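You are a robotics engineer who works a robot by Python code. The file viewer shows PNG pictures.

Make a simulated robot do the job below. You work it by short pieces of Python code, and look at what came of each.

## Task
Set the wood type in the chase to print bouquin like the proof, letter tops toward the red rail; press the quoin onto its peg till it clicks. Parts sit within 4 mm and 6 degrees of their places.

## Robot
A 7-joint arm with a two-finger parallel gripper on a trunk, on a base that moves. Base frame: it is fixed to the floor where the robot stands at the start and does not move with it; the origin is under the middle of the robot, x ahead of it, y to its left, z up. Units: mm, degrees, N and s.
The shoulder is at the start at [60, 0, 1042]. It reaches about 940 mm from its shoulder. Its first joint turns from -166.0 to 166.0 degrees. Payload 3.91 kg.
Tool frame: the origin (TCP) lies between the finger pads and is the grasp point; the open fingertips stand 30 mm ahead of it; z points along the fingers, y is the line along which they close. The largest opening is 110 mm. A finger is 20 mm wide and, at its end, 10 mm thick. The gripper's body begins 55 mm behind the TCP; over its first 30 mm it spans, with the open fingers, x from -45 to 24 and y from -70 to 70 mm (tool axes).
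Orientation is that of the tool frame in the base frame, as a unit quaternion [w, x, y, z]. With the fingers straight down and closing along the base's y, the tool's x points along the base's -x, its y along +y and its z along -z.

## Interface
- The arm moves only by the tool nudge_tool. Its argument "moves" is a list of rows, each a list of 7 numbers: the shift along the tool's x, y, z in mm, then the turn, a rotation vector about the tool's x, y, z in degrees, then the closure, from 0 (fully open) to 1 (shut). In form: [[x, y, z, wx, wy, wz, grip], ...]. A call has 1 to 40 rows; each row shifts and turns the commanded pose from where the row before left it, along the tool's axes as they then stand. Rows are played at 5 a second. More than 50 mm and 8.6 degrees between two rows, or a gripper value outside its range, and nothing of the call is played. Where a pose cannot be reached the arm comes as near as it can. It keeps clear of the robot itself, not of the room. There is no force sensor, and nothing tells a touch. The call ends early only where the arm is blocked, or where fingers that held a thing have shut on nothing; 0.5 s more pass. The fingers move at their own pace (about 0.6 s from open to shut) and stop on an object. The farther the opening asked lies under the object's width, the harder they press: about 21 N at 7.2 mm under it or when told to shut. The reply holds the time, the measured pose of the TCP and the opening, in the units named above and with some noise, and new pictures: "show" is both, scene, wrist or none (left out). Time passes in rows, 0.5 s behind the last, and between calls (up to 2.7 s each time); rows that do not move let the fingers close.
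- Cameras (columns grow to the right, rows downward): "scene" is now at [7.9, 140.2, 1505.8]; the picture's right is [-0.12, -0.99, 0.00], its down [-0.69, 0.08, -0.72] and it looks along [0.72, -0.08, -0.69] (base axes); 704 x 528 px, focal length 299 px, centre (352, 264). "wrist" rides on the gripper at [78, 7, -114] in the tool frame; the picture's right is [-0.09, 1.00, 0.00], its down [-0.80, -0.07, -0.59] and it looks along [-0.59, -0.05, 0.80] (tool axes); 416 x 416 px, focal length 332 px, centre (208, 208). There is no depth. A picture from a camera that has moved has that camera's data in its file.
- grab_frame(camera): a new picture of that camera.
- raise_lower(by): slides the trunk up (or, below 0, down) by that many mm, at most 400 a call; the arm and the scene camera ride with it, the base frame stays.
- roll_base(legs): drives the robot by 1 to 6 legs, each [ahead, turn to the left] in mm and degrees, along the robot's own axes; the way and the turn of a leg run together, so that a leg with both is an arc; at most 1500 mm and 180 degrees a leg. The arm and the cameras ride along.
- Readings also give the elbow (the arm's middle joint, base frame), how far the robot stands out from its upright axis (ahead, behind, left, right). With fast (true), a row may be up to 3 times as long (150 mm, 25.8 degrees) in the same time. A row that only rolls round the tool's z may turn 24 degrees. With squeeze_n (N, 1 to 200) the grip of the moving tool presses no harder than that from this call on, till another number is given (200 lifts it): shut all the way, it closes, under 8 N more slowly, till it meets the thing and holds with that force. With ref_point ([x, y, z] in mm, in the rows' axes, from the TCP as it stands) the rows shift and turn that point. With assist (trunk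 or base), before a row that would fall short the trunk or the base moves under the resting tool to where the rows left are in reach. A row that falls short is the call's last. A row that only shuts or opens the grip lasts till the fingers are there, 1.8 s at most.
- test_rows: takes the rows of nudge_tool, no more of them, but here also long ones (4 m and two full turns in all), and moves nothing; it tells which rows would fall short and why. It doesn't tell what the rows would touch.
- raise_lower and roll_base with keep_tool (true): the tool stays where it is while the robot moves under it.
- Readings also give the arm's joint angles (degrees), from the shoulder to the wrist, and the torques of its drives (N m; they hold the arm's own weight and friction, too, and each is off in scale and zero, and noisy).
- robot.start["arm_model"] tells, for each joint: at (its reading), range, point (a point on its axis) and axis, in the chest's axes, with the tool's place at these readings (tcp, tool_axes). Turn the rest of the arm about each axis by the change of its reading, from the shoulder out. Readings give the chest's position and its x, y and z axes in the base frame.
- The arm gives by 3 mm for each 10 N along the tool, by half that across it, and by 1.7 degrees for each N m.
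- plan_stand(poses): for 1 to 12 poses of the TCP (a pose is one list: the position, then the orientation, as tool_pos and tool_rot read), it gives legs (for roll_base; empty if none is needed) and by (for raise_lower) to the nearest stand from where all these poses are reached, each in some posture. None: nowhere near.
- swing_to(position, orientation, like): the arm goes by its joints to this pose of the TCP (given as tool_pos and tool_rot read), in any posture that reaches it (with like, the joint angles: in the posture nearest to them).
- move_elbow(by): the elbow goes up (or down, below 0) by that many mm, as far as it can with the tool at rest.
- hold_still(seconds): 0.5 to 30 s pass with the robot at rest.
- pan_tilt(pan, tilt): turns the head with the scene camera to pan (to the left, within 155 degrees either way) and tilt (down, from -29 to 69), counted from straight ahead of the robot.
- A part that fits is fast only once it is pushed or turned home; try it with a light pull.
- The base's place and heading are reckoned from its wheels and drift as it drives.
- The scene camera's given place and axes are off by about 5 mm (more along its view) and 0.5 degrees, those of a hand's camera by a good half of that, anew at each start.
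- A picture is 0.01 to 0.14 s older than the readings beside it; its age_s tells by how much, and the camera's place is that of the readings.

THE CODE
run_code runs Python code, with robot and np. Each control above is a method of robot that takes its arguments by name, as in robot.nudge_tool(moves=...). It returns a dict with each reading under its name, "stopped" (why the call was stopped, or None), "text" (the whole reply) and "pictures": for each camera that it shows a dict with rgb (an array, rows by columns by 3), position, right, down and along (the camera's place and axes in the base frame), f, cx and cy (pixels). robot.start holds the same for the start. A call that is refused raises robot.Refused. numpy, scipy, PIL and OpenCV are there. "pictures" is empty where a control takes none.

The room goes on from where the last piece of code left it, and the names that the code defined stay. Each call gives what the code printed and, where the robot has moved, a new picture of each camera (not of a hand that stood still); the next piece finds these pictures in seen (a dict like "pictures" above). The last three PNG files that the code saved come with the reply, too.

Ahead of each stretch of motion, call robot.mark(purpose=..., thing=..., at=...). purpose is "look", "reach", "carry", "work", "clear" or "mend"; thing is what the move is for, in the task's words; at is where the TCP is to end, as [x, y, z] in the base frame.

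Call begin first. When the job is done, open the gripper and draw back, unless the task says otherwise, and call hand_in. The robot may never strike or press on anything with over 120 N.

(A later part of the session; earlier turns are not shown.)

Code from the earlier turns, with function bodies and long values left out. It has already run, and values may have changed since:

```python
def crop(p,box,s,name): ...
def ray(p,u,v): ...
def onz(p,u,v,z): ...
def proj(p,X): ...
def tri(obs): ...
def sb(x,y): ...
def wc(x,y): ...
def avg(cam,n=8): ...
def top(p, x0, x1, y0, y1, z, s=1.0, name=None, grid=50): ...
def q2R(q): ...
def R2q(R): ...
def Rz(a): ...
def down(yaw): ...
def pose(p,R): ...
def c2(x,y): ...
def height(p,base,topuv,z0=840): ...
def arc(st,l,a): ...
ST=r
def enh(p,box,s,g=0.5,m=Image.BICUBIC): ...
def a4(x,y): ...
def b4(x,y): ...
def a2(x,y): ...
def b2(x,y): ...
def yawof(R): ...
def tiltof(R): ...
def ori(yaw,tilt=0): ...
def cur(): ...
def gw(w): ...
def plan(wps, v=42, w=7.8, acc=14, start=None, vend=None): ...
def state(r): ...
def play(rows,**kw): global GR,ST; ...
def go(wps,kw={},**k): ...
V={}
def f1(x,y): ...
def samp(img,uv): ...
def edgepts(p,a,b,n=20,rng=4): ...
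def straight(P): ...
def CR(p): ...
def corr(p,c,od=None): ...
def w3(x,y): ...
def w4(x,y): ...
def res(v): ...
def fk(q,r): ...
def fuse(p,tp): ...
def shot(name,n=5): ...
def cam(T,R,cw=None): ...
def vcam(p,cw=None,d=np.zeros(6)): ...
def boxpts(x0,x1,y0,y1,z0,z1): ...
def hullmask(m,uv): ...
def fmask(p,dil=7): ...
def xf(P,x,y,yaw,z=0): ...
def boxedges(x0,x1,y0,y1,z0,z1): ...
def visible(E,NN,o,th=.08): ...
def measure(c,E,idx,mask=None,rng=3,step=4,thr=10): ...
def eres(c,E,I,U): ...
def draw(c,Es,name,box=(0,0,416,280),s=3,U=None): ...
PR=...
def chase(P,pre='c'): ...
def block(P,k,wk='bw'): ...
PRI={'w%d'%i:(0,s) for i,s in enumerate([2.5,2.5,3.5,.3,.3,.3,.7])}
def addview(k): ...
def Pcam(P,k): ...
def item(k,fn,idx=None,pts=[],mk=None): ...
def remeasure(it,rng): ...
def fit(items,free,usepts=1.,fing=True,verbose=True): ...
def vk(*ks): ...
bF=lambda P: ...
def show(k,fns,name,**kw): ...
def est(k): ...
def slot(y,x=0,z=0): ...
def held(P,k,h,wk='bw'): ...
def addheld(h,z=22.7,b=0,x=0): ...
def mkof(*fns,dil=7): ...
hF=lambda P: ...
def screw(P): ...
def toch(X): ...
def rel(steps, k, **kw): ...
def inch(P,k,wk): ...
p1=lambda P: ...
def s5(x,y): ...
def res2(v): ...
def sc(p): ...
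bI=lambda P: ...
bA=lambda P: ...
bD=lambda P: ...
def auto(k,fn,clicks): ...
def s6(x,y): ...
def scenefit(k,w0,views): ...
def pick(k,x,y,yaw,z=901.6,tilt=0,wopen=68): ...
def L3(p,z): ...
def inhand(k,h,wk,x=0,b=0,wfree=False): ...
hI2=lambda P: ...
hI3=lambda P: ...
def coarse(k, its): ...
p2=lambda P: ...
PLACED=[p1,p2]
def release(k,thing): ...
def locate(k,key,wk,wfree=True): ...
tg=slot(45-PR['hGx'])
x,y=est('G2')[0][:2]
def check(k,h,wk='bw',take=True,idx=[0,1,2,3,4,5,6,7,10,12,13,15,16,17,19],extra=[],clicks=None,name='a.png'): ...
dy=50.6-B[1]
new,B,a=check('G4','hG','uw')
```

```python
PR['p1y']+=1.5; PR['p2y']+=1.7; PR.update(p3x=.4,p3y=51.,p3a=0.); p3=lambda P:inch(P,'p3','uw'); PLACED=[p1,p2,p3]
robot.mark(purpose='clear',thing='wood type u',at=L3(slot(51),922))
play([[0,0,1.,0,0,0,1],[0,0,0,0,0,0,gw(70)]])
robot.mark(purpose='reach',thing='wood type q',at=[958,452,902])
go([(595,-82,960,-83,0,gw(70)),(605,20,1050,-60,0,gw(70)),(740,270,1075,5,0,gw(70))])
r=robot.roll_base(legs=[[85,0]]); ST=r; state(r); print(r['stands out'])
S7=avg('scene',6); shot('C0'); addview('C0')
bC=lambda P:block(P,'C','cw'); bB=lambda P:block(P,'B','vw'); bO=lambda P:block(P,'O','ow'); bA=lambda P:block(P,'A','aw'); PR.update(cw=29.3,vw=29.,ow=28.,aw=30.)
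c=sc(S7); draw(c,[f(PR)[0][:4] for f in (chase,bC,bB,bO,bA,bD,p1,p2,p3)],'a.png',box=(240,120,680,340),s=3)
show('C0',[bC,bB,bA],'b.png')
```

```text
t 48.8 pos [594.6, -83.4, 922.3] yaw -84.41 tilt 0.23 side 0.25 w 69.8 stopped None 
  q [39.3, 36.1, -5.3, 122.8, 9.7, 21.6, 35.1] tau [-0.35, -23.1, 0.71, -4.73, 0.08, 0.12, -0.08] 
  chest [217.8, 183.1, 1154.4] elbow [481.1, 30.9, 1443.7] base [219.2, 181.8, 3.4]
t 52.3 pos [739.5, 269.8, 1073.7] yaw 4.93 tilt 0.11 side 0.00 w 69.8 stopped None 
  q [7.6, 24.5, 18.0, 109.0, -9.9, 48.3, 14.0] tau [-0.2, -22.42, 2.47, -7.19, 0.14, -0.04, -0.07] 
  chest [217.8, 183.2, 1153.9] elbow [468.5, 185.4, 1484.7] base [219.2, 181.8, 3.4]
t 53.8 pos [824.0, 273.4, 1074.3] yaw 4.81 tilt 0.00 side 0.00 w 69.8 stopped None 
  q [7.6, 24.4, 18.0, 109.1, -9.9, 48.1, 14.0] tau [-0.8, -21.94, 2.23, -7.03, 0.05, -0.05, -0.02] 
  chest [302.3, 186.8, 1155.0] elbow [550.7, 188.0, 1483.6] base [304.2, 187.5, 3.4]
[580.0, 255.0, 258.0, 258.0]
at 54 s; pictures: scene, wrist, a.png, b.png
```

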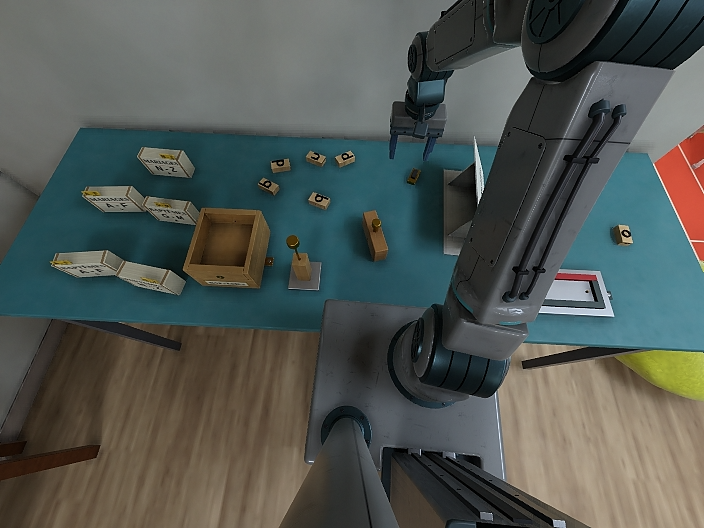

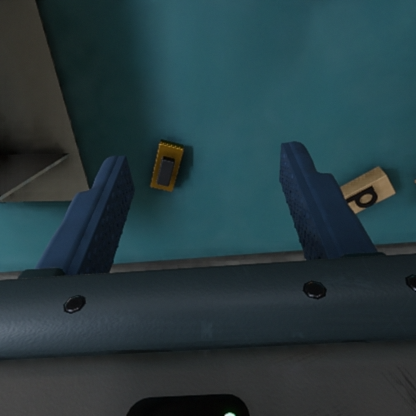

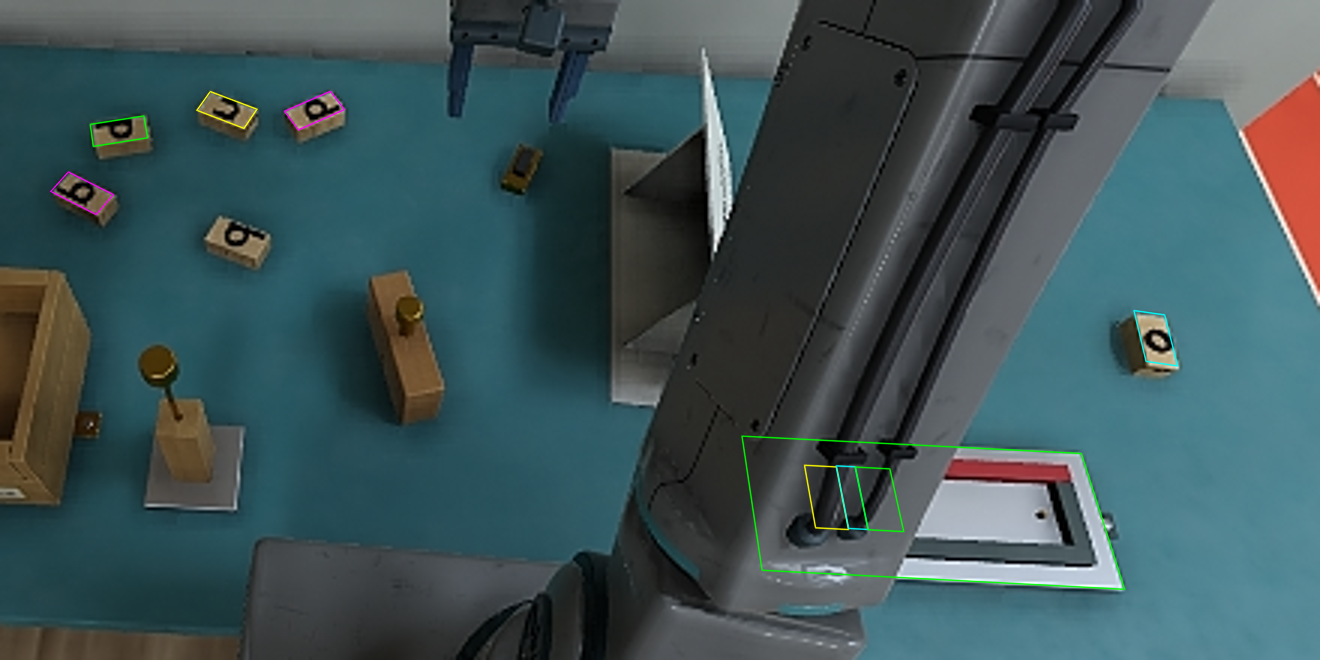

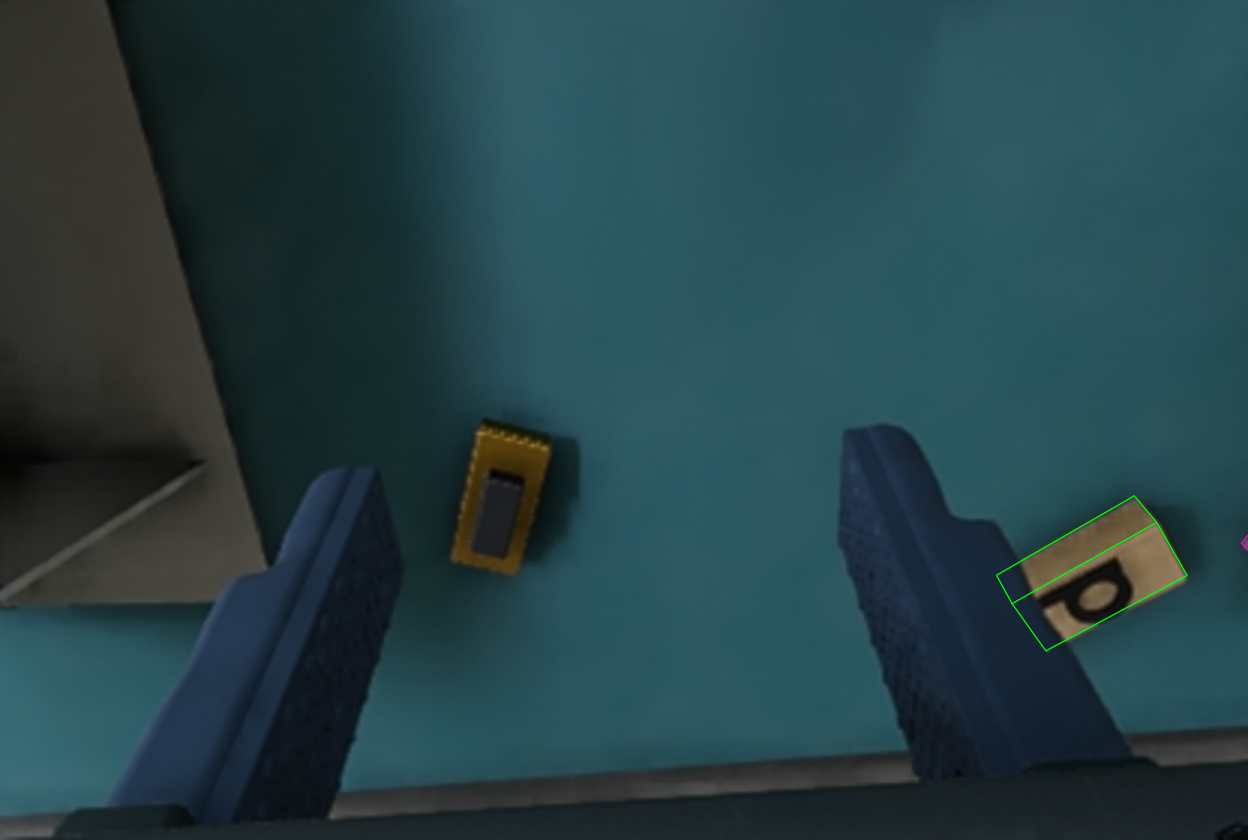

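```python
c=Pcam(PR,'C0'); e0=onz(c,340/3,793/3,858.7); e1=onz(c,1240/3,727/3,858.7); d=(e1-e0)/np.linalg.norm(e1-e0); nw=np.array([d[1],-d[0],0]); print(e0,e1,nw)
for k,yaw in (('C',39.4),('B',-17.5),('A',20)):
    X=np.array([PR[k+'x'],PR[k+'y'],0]); cl=(e0-X)@nw-(boxpts(-45,24,-70,70,0,1)@down(yaw).T@nw).max(); print(k,(e0-X)@nw,cl); assert cl>8
go([(925,415,1005,33,0,gw(70)),(957,452,935,39.4,0,gw(70))],vend=7)
it=locate('C1','C','cw')
```

```text
[1082.71  144.47  858.7 ] [1045.12  546.88  858.7 ] [1.   0.09 0.  ]
C 95.92727038534561 19.440916799226386
B 101.12242609383216 32.48218926594123
A 137.22051151230016 75.96665872798107
t 56.4 pos [958.6, 449.9, 933.6] yaw 39.62 tilt 0.25 side -0.03 w 69.8 stopped None 
  q [-9.6, 61.0, 20.8, 67.1, -22.2, 55.9, -3.4] tau [-0.46, -35.06, 4.07, -7.22, 0.01, -0.04, -0.06] 
  chest [302.0, 186.7, 1154.1] elbow [701.0, 277.4, 1307.6] base [304.3, 187.5, 3.4]
cost 2.5 Cx=958.41(0.65) Cy=451.73(0.64) Cyaw=127.38(0.33) cw=29.48(0.22)
tcp [958.   450.54 933.43] [0.0, 0.0, -0.06, 0.0, -0.01, -0.0]
at 56 s; pictures: scene, wrist, a.png
```

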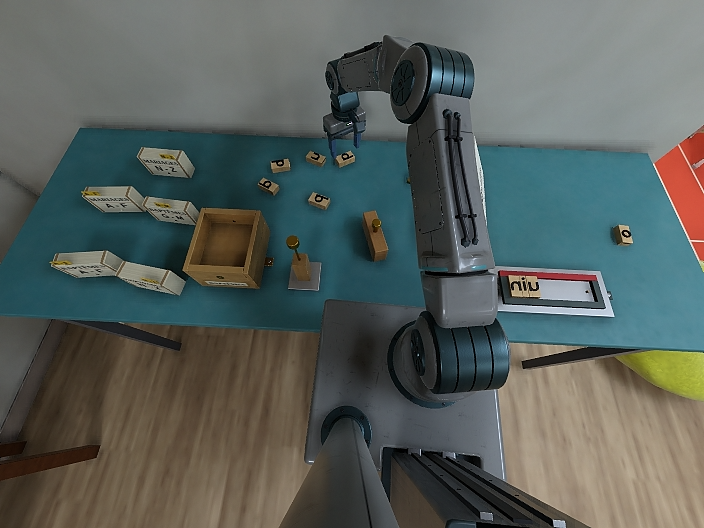

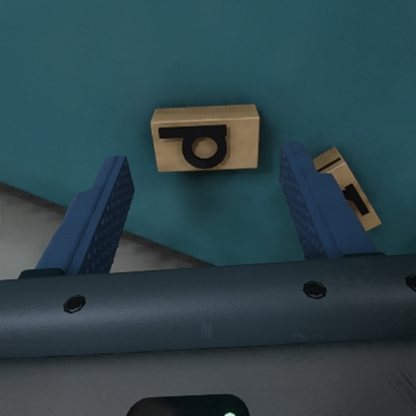

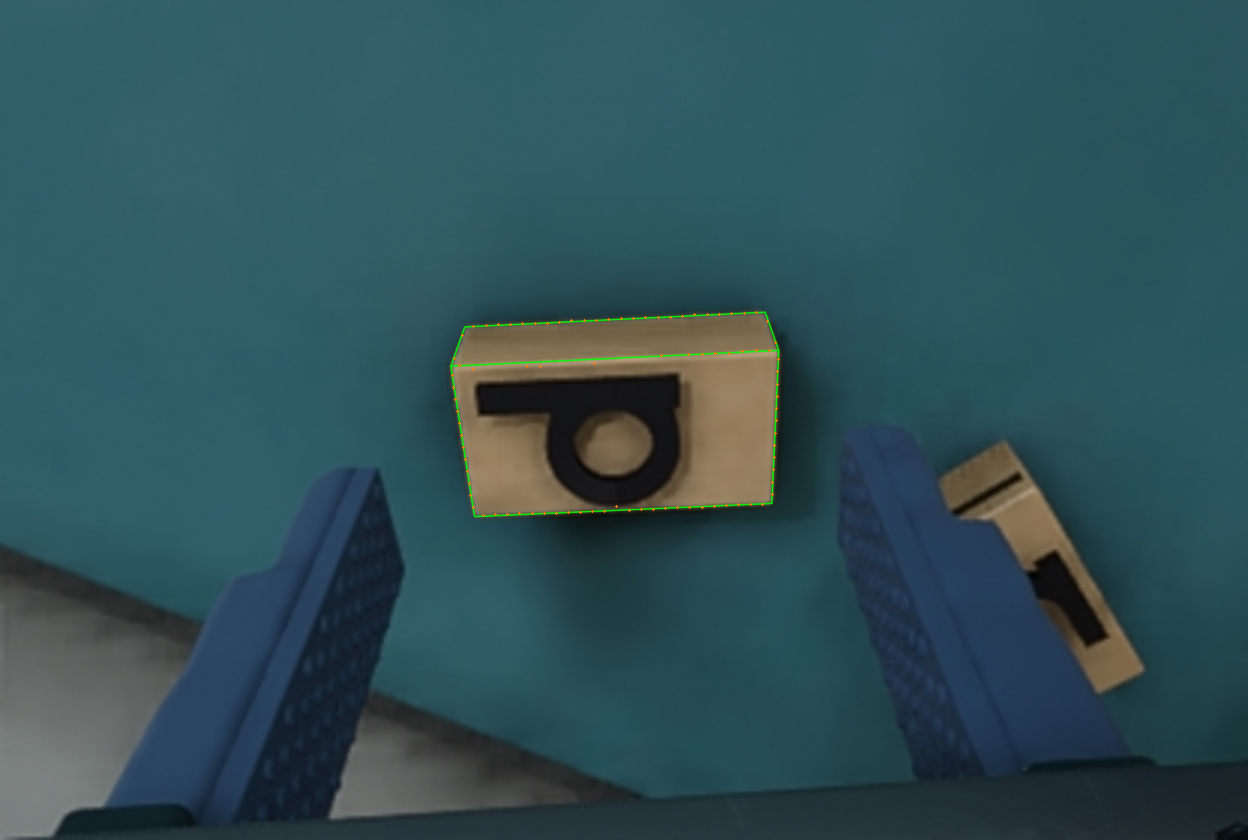

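```python
S8=avg('scene',4)
pick('C1',PR['Cx'],PR['Cy'],PR['Cyaw']-90,z=902)
shot('C2'); addview('C2'); inhand('C2','hC','cw',0,wfree=True)
assert 53<ST['width']<57
tg=slot(17.5-PR['hCx']); x,y=est('C2')[0][:2]
robot.mark(purpose='carry',thing='wood type q',at=L3(slot(21.5),921))
go([(x-3,y-2,945,36,0,1),(885,375,1040,12,0,1),(700,115,1078,-45,0,1),(tg[0]+8,tg[1]+18,1015,-80,0,1),(tg[0],tg[1],965,PR['cyaw']-90,0,1),(tg[0],tg[1],939,PR['cyaw']-90,0,1)],start=est('C2'),vend=7)
for k_,s_ in (('cx',2),('cy',2),('cyaw',.2)): PRI[k_]=(PR[k_],s_)
new,B,a=check('C3','hC','cw',extra=['cx','cy','cyaw'])
```

```text
t 58.3 pos [957.5, 452.9, 904.0] yaw 37.34 tilt -0.22 side -0.07 w 55.1 stopped None 
  q [-10.3, 63.7, 19.5, 66.6, -22.1, 52.9, -1.1] tau [-0.71, -34.06, 3.98, -7.49, 0.05, -0.02, -0.03] 
  chest [301.7, 186.7, 1154.1] elbow [704.9, 286.8, 1291.2] base [304.3, 187.5, 3.4]
cost 1.0 hCx=-0.03(0.33) hCy=-0.06(0.09) hCz=26.59(0.55) hCa=-0.02(0.27) hCb=0.23(0.49) hCc=0.06(0.23) cw=29.73(0.27)
t 63.7 pos [597.2, -114.5, 936.1] yaw -84.57 tilt 0.17 side -0.15 w 55.1 stopped None 
  q [46.8, 32.2, -10.4, 128.5, 15.9, 20.7, 17.2] tau [-0.72, -21.96, -0.29, -4.48, -0.05, 0.14, -0.05] 
  chest [301.7, 186.6, 1154.2] elbow [526.9, 27.2, 1457.3] base [304.3, 187.5, 3.4]
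cost 5.1 cx=599.88(0.62) cy=-133.75(1.99) cyaw=5.55(0.13)
bottom centre [-1.24 19.76 14.04] y range 4.82 34.69 z [14.25 14.   13.83 14.08] yaw -0.15 tcp [-1.02 19.51 59.69] view d [0.0, 0.01, -0.23, -0.06, 0.07, -0.0]
at 64 s; pictures: scene, wrist, b.png, a.png
```

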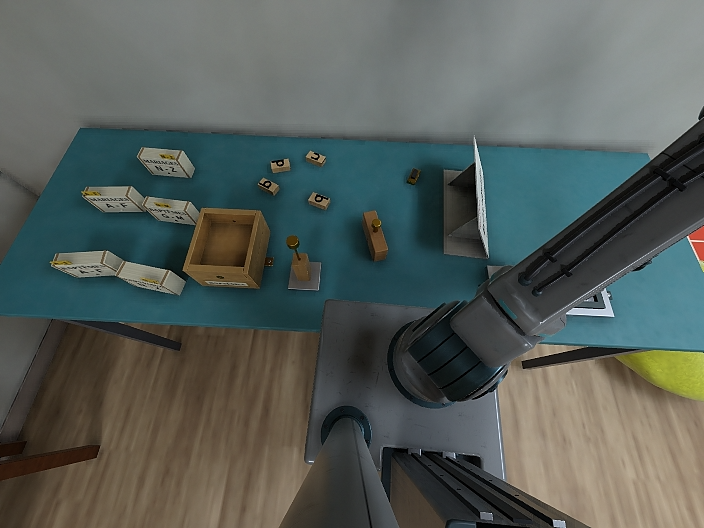

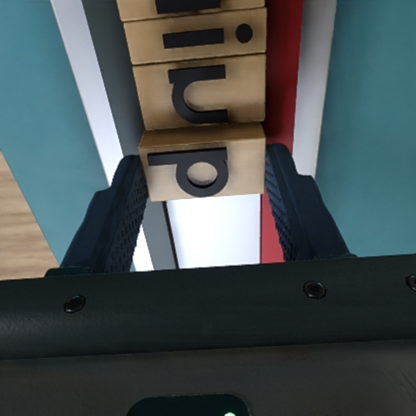

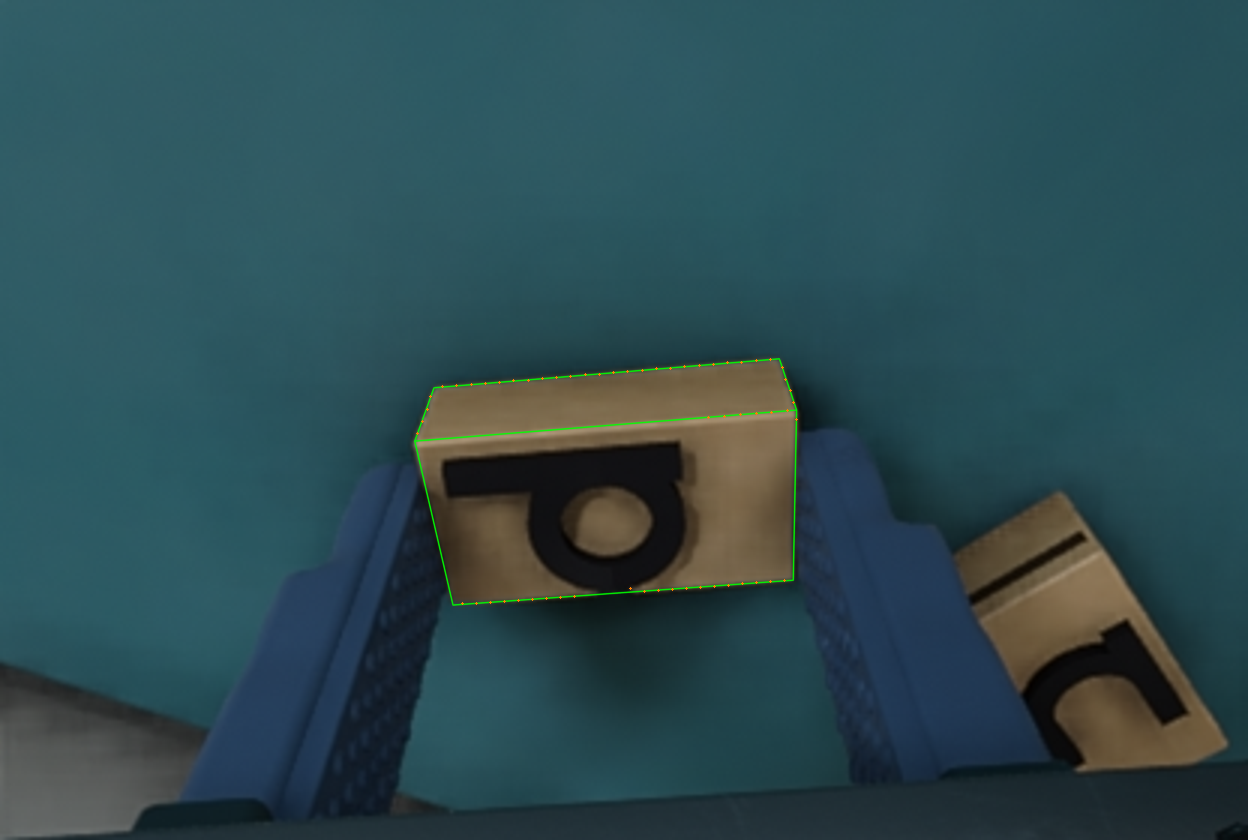

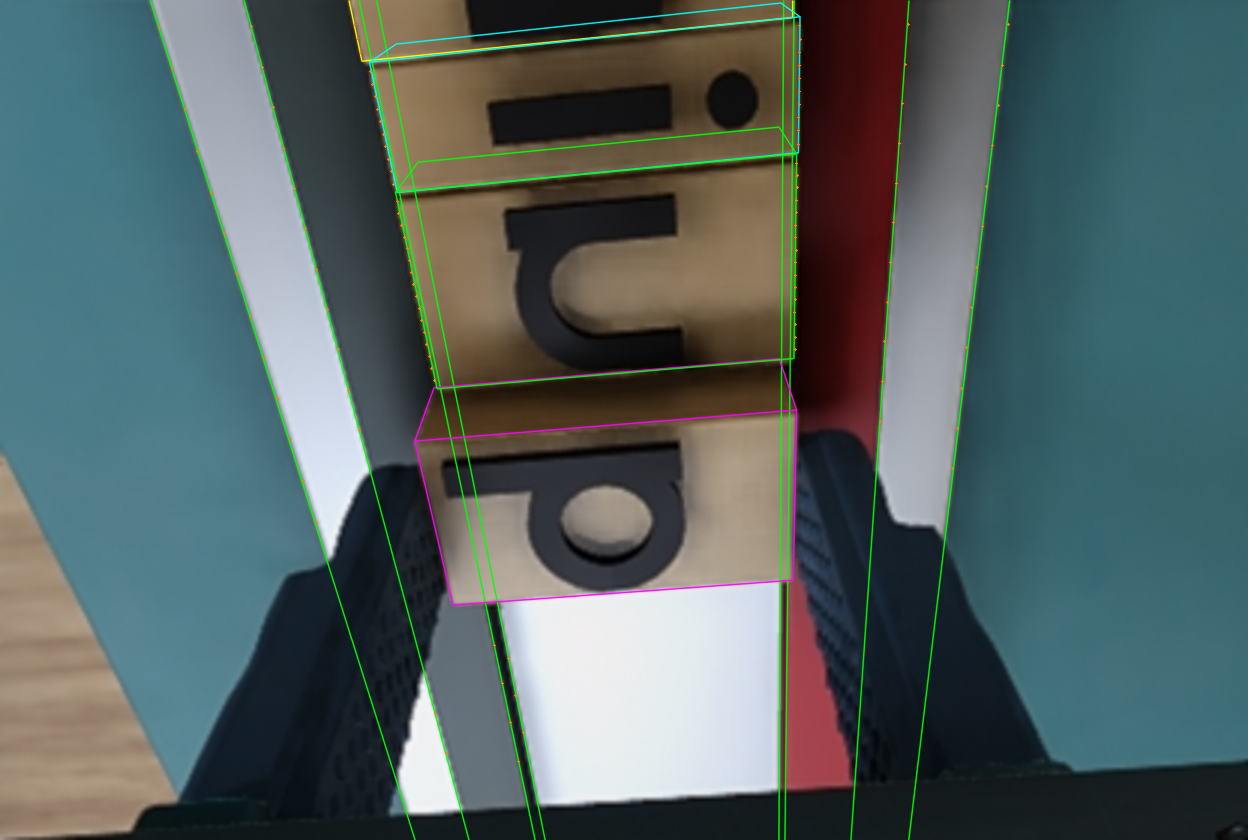

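```python
rel([(1.0,0,-1.2,.1,1),(-.1,.1,-5.5,0,1),(-.1,.4,-4.8,0,1),(0,.5,11.8-B[2],0,1)],'C3')
new,B,a=check('C4','hC','cw')
```

```text
t 65.0 pos [597.8, -114.0, 923.1] yaw -84.57 tilt 0.17 side -0.15 w 55.1 stopped None 
  q [47.5, 34.1, -9.4, 128.5, 16.6, 18.8, 16.7] tau [-0.89, -21.46, -0.26, -4.42, 0.06, 0.03, -0.01] 
  chest [301.7, 186.6, 1154.2] elbow [535.5, 16.7, 1450.6] base [304.3, 187.5, 3.4]
cost 7.6 
bottom centre [-0.46 20.65  1.27] y range 5.73 35.56 z [1.46 1.25 1.09 1.3 ] yaw -0.10 tcp [-0.25 20.45 46.92] view d [0.7, 0.08, -0.13, -0.07, 0.08, 0.04]
at 65 s; pictures: scene, wrist, a.png
```

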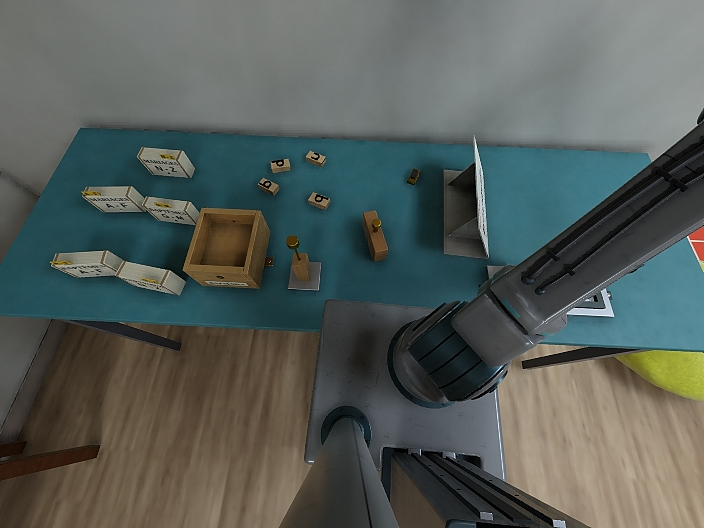

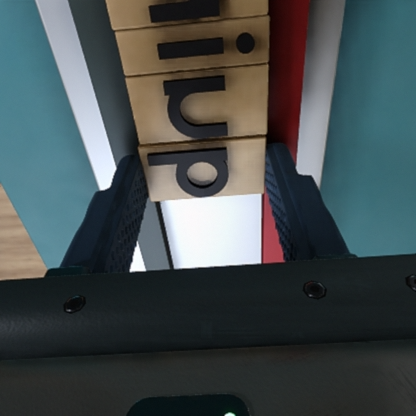

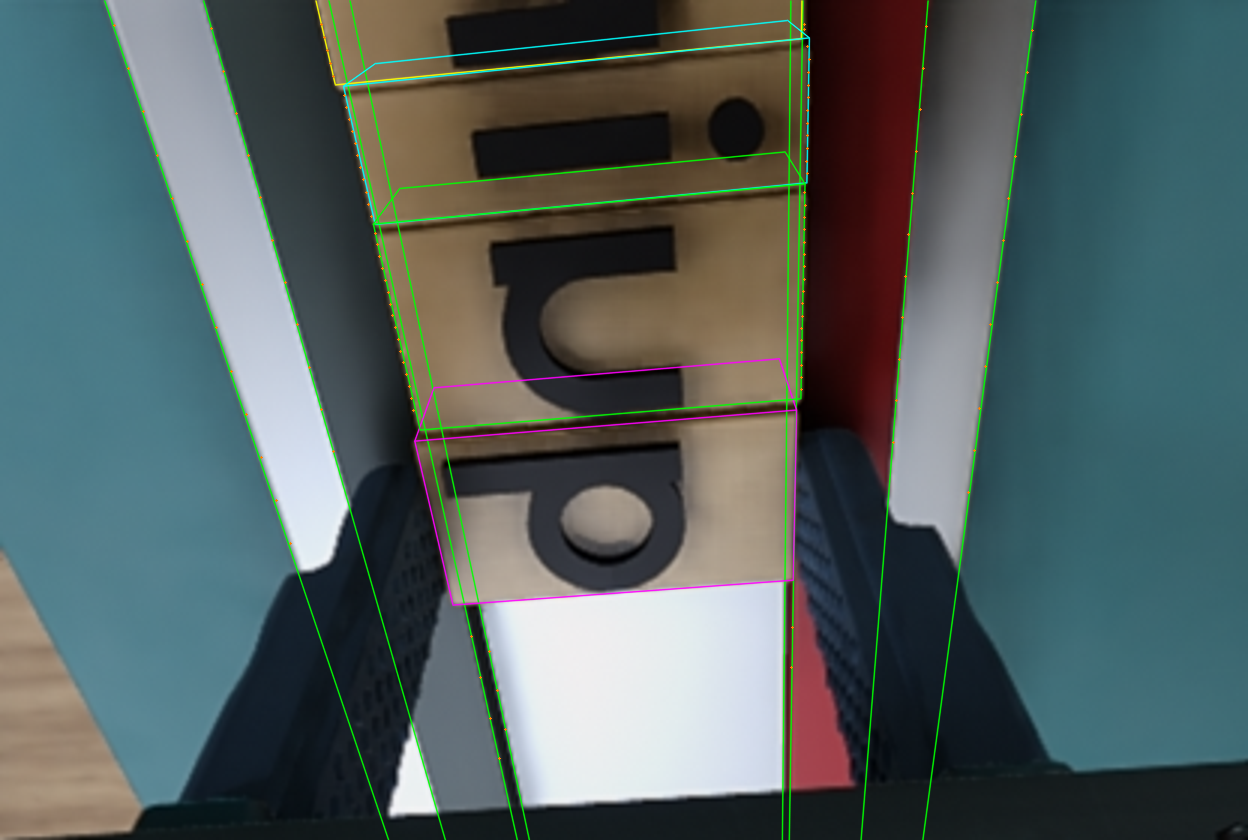

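```python
def setdown(k,B,thing,dy=0.):
    rel([(0,dy,-float(np.clip(B[2]-.2,0,2)),0,1)],k) if False else None
    robot.mark(purpose='clear',thing=thing,at=[float(x) for x in est(k)[0]])
    rel([(0,dy,-float(np.clip(B[2]-.2,0,2)),0,1),(0,0,0,0,gw(70))],k)
setdown('C4',B,'wood type q',.2)
PR.update(p4x=B[0],p4y=B[1]+.5,p4a=a); p4=lambda P:inch(P,'p4','cw'); PLACED=[p1,p2,p3,p4]
robot.mark(purpose='reach',thing='wood type u',at=[944,543,902])
go([(598,-113,962,-84,0,gw(70)),(610,-75,1020,-78,0,gw(70)),(700,125,1068,-55,0,gw(70)),(900,475,1010,-23,0,gw(70)),(943.5,543,934,-17.5,0,gw(70))],vend=7)
it=locate('B1','B','vw')
```

```text
t 65.6 pos [596.6, -114.4, 923.2] yaw -84.57 tilt 0.17 side -0.15 w 69.8 stopped None 
  q [47.5, 34.3, -9.3, 128.4, 16.7, 18.7, 16.7] tau [-0.64, -22.27, 0.04, -3.88, 0.05, 0.02, -0.04] 
  chest [301.7, 186.6, 1154.2] elbow [533.3, 14.8, 1447.6] base [304.3, 187.5, 3.4]
t 71.0 pos [942.4, 543.8, 933.3] yaw -17.36 tilt 0.00 side 0.00 w 69.8 stopped None 
  q [-22.8, 64.9, 11.7, 56.2, -12.2, 60.0, 54.7] tau [-0.84, -35.27, 2.09, -8.16, -0.04, 0.1, -0.03] 
  chest [302.5, 186.4, 1152.2] elbow [683.0, 357.0, 1280.8] base [304.3, 187.5, 3.4]
cost 1.9 Bx=944.54(0.65) By=542.93(0.63) Byaw=72.20(0.33) vw=28.78(0.23)
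tcp [942.55 544.27 933.49] [-0.0, -0.0, -0.02, 0.01, 0.02, 0.0]
at 71 s; pictures: scene, wrist, a.png
```

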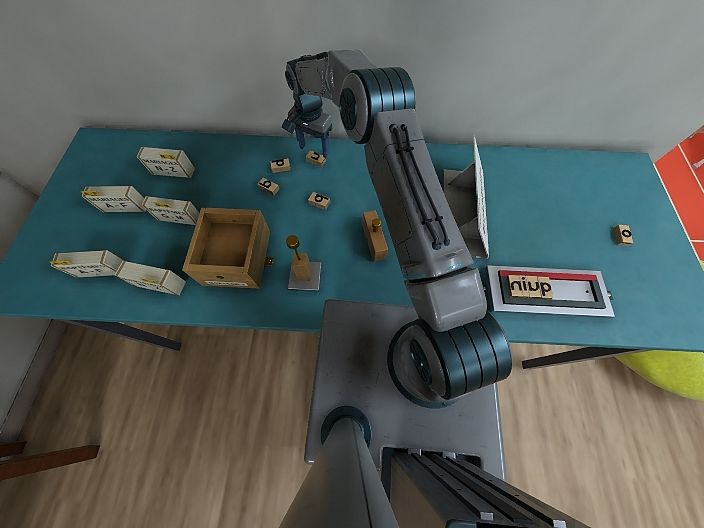

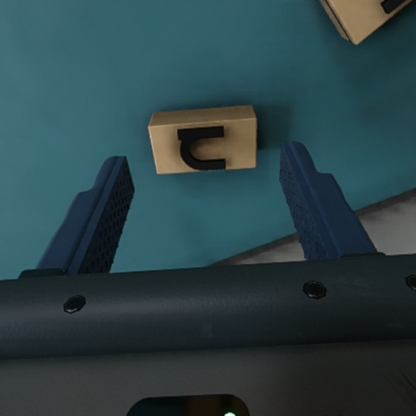

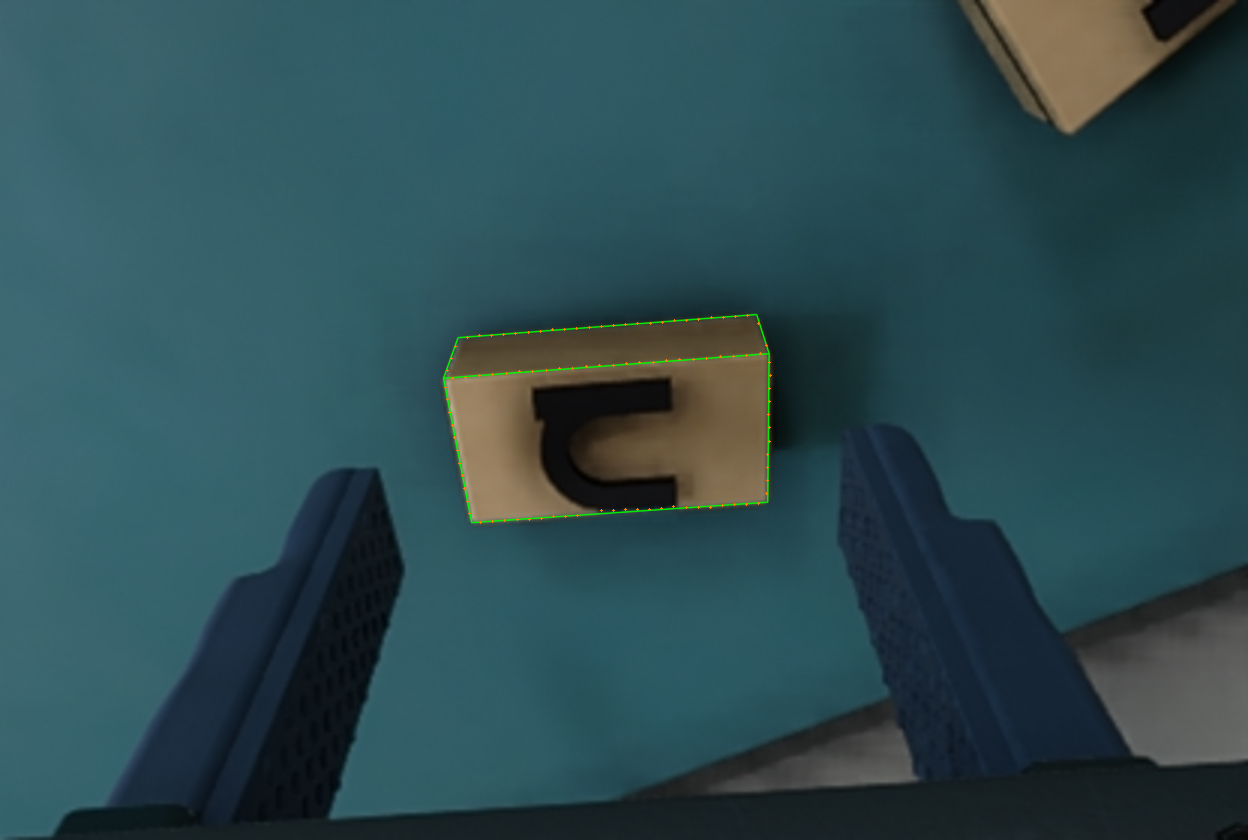

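```python
def seams(P):
    Es=[f(P)[0] for f in PLACED]; E=np.array([(a[0]+b[2][::-1])/2 for a,b in zip(Es[:-1],Es[1:])]); N=np.zeros_like(E); N[...,2]=1; return E,N
def seamitem(k,hf=None,rng=5):
    c=Pcam(PR,k); E,_=seams(PR); m=fmask(V[k])|(mkof(hf,dil=11)(c) if hf else 0); img=c['rgb'].astype(float); I=[];U=[]; s=np.arange(-rng,rng+.01,.1)
    for e in range(len(E)):
        uv=proj(c,E[e,0]+np.r_[np.linspace(.05,.2,5),np.linspace(.8,.95,5)][:,None]*(E[e,1]-E[e,0])); d=uv[-1]-uv[0]; d/=np.linalg.norm(d); nn=np.array([-d[1],d[0]])
        for u in uv:
            if (u<8).any() or (u>408).any() or m[int(u[1]),int(u[0])]: continue
            f=lambda s:np.mean([samp(img,u+j*d+s[:,None]*nn).mean(1) for j in(-1,0,1)],0)
            g=np.minimum(f(s-2),f(s+2))-f(s); i=g.argmax()
            if g[i]>8: I.append(e);U.append(u+nn*s[i])
    it=item(k,seams); it['I']=np.array(I,int); it['U']=np.array(U).reshape(-1,2); return it
def check(k,h,wk='bw',take=True,idx=[0,1,2,3,4,5,6,7,12,13,15,17,19],extra=[],name='a.png',hf=None):
    if take: shot(k); addview(k)
    hf=hf or (lambda P:held(P,k,h,wk))
    new=[item(k,chase,idx,mk=mkof(hf,*PLACED))]+[item(k,f,[1,3],mk=mkof(hf,dil=3)) for f in PLACED]
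    coarse(k,new)
    for it in new: remeasure(it,1.8)
    fit(new,vk(k)+extra,verbose=False)
    for rng in (6,3):
        for it in new: remeasure(it,1.5)
        si=seamitem(k,hf,rng); fit(new+[si],vk(k)+extra,verbose=rng<4)
    new.append(si)
    B=toch(hf(PR)[0][4:8,0]); e=B[0]-B[3]+B[1]-B[2]; e*=np.sign(e[0]); a=np.degrees(np.arctan2(e[1],e[0]))
    gap=toch(PLACED[-1](PR)[0][0])[:,1].mean()-np.sort(B[:,1])[2:].mean()
    print('bottom centre',B.mean(0),'gap %.2f'%gap,'z',B[:,2],'yaw %.2f'%a,'tcp',toch(est(k)[0]),'view d',[round(float(PR[a]),2) for a in vk(k)])
    c=Pcam(PR,k); E,N=chase(PR); Eh,Nh=hf(PR)
    draw(c,[E[visible(E,N,c['position'])],Eh[visible(Eh,Nh,c['position'])],np.concatenate([f(PR)[0][:4] for f in PLACED])],name,U=np.concatenate([n['U'] for n in new])); return new,B.mean(0),a,gap
pick('B1',PR['Bx'],PR['By'],PR['Byaw']-90,z=901.7)
shot('B2'); addview('B2'); inhand('B2','hB','vw',0,wfree=True)
assert 53<ST['width']<57
tg=slot(-13.3-PR['hBx'],.8); x,y=est('B2')[0][:2]
robot.mark(purpose='carry',thing='wood type u',at=L3(slot(-8.7),921))
go([(x-3,y-3,945,-19,0,1),(875,440,1035,-30,0,1),(700,115,1078,-62,0,1),(tg[0]+8,tg[1]+20,1015,-82,0,1),(tg[0],tg[1],965,PR['cyaw']-90,0,1),(tg[0],tg[1],940,PR['cyaw']-90,0,1)],start=est('B2'),vend=7)
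new,B,a,gap=check('B3','hB','vw')
```

```text
t 72.9 pos [946.2, 542.8, 902.5] yaw -17.83 tilt -0.17 side 0.38 w 55.0 stopped None 
  q [-22.9, 67.6, 11.2, 55.7, -12.2, 57.1, 55.0] tau [-0.97, -35.86, 2.37, -7.91, 0.03, 0.04, -0.03] 
  chest [302.4, 186.4, 1152.2] elbow [686.7, 358.2, 1261.6] base [304.3, 187.5, 3.4]
cost 0.7 hBx=-0.55(0.33) hBy=-0.13(0.10) hBz=25.30(0.55) hBa=0.04(0.27) hBb=0.19(0.47) hBc=-0.08(0.22) vw=29.03(0.27)
t 78.4 pos [600.9, -146.8, 943.3] yaw -84.25 tilt -0.15 side -0.33 w 55.0 stopped None 
  q [48.0, 33.5, -11.5, 123.4, 14.7, 24.3, 16.4] tau [-0.33, -23.57, 0.05, -4.49, 0.08, -0.01, -0.07] 
  chest [302.2, 187.2, 1155.0] elbow [528.1, 15.5, 1455.7] base [304.3, 187.5, 3.4]
cost 8.1 
bottom centre [  0.11 -12.7   21.63] gap 4.47 z [21.79 21.82 21.48 21.45] yaw 0.28 tcp [  0.49 -12.02  65.98] view d [0.4, 1.2, -0.43, 0.02, 0.05, 0.03]
at 78 s; pictures: scene, wrist, b.png, a.png
```

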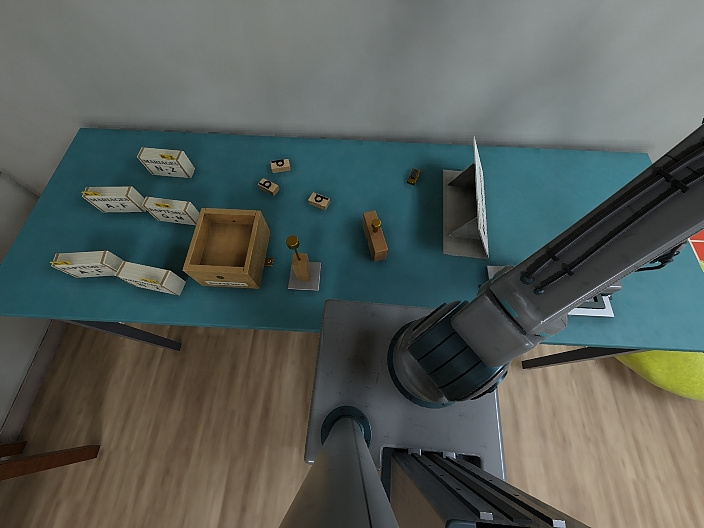

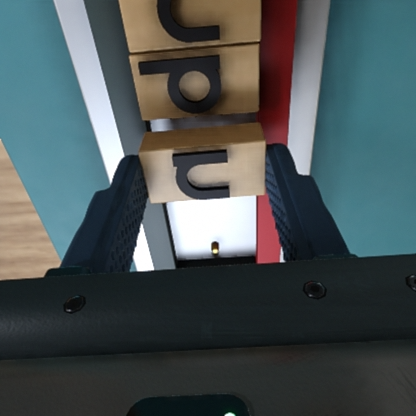

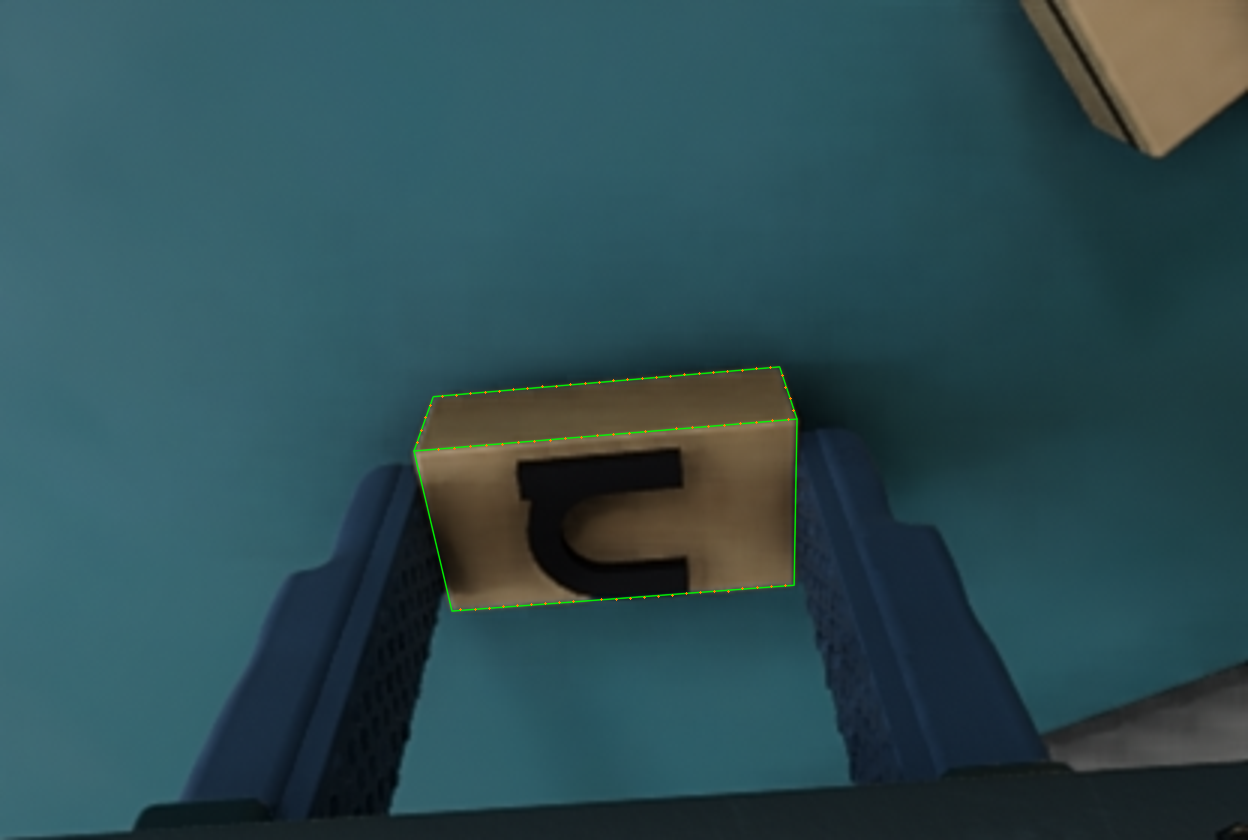

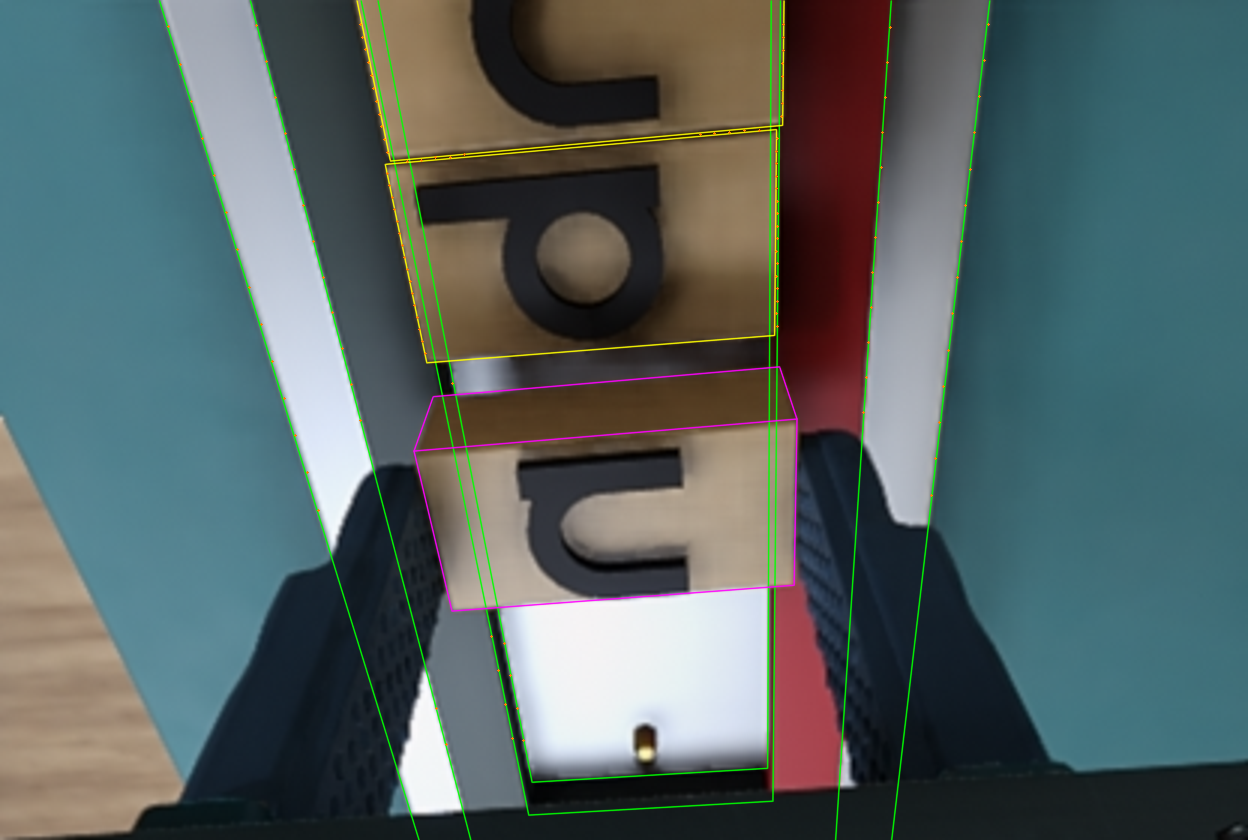

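```python
def lower(k,B,a,gap,g=.5,zend=.8):
    dy=gap-g; h=B[2]-12.5
    rel([(-B[0]*.85,dy*.3,-h*.6,-a*.8,1),(0,dy*.15,-h*.4,0,1),(0,0,-4.5,0,1),(0,dy*.2,-4.5,0,1),(0,dy*.35,zend-3.5,0,1)],k)
lower('B3',B,a,gap)
new,B,a,gap=check('B4','hB','vw')
rows,P=plan([(601,-143,962,-84,0,gw(70)),(720,-280,985,-87,0,gw(70)),(803.7,-367.7,935,-89.4,0,gw(70)),(803.7,-367.7,900,-89.4,0,gw(70))]); print(robot.test_rows(moves=rows)['text'])
```

```text
t 79.7 pos [601.5, -142.1, 923.1] yaw -84.65 tilt -0.22 side -0.42 w 55.0 stopped None 
  q [48.6, 36.1, -10.4, 123.8, 15.9, 21.3, 16.2] tau [-1.45, -23.46, 0.5, -4.49, 0.16, -0.04, -0.01] 
  chest [301.9, 187.4, 1155.0] elbow [537.0, 3.9, 1440.4] base [304.3, 187.5, 3.4]
cost 8.6 
bottom centre [ 0.42 -8.78  1.25] gap 0.54 z [1.45 1.47 1.04 1.03] yaw -0.18 tcp [ 0.87 -8.11 45.6 ] view d [0.71, 0.54, -0.81, -0.06, -0.01, 0.01]
every row is in reach
at 80 s; pictures: scene, wrist, a.png
```

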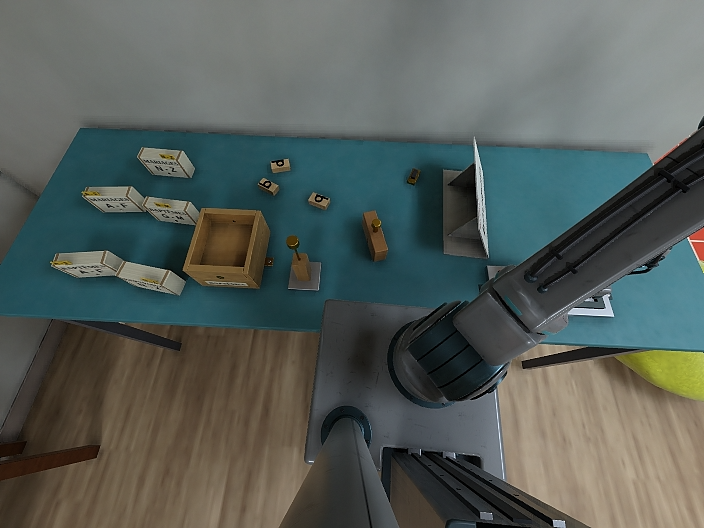

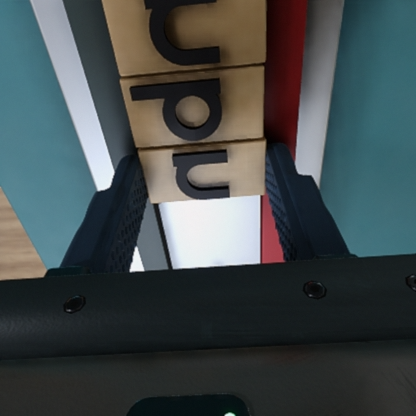

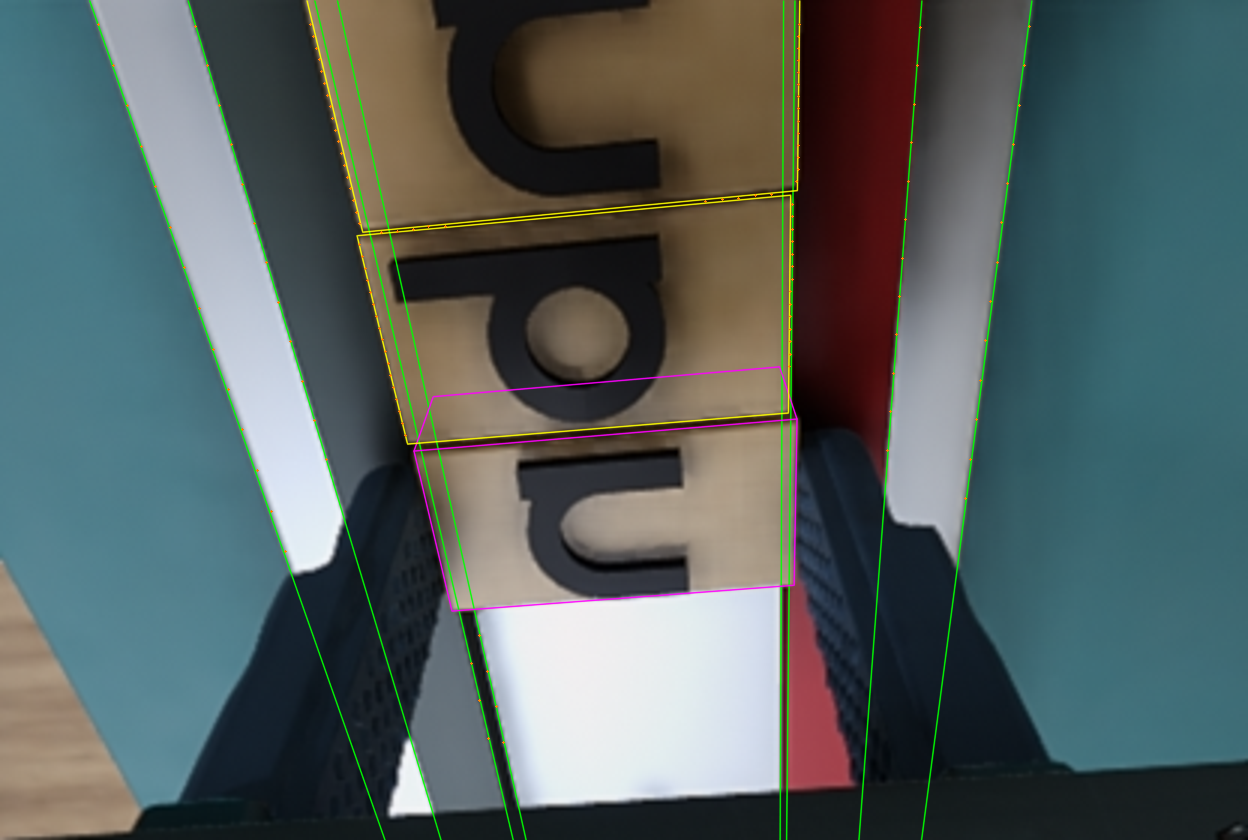

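```python
setdown('B4',B,'wood type u',.2)
PR.update(p5x=B[0],p5y=B[1]+.1,p5a=a); p5=lambda P:inch(P,'p5','vw'); PLACED=[p1,p2,p3,p4,p5]
robot.mark(purpose='reach',thing='wood type o',at=[804,-368,902])
go([(603,-145,960,-84.6,0,gw(70)),(705,-258,985,-87,0,gw(70)),(796,-359,962,-89,0,gw(70)),(803.7,-367.7,934,-89.4,0,gw(70))],vend=7)
it=locate('O1','O','ow')
```

```text
t 80.4 pos [601.1, -143.5, 921.9] yaw -84.65 tilt -0.22 side -0.42 w 70.0 stopped None 
  q [48.6, 36.2, -10.3, 124.0, 16.0, 21.0, 16.1] tau [-0.47, -23.01, 0.09, -4.24, 0.05, 0.03, -0.06] 
  chest [302.0, 187.3, 1155.0] elbow [539.3, 6.2, 1440.6] base [304.3, 187.5, 3.4]
t 83.7 pos [804.5, -367.6, 934.0] yaw -89.35 tilt -0.16 side 0.16 w 70.0 stopped None 
  q [50.0, 72.4, -14.7, 40.5, 15.2, 68.0, 32.4] tau [-0.63, -37.48, -0.86, -8.63, 0.0, 0.11, -0.02] 
  chest [302.1, 187.1, 1155.0] elbow [609.3, -90.5, 1235.0] base [304.3, 187.5, 3.4]
cost 5.3 Ox=802.70(0.63) Oy=-367.79(0.66) Oyaw=0.36(0.38) ow=27.59(0.24)
tcp [ 804.91 -366.47  934.13] [-0.0, -0.0, 0.61, -0.04, 0.02, -0.0]
at 84 s; pictures: scene, wrist, a.png
```

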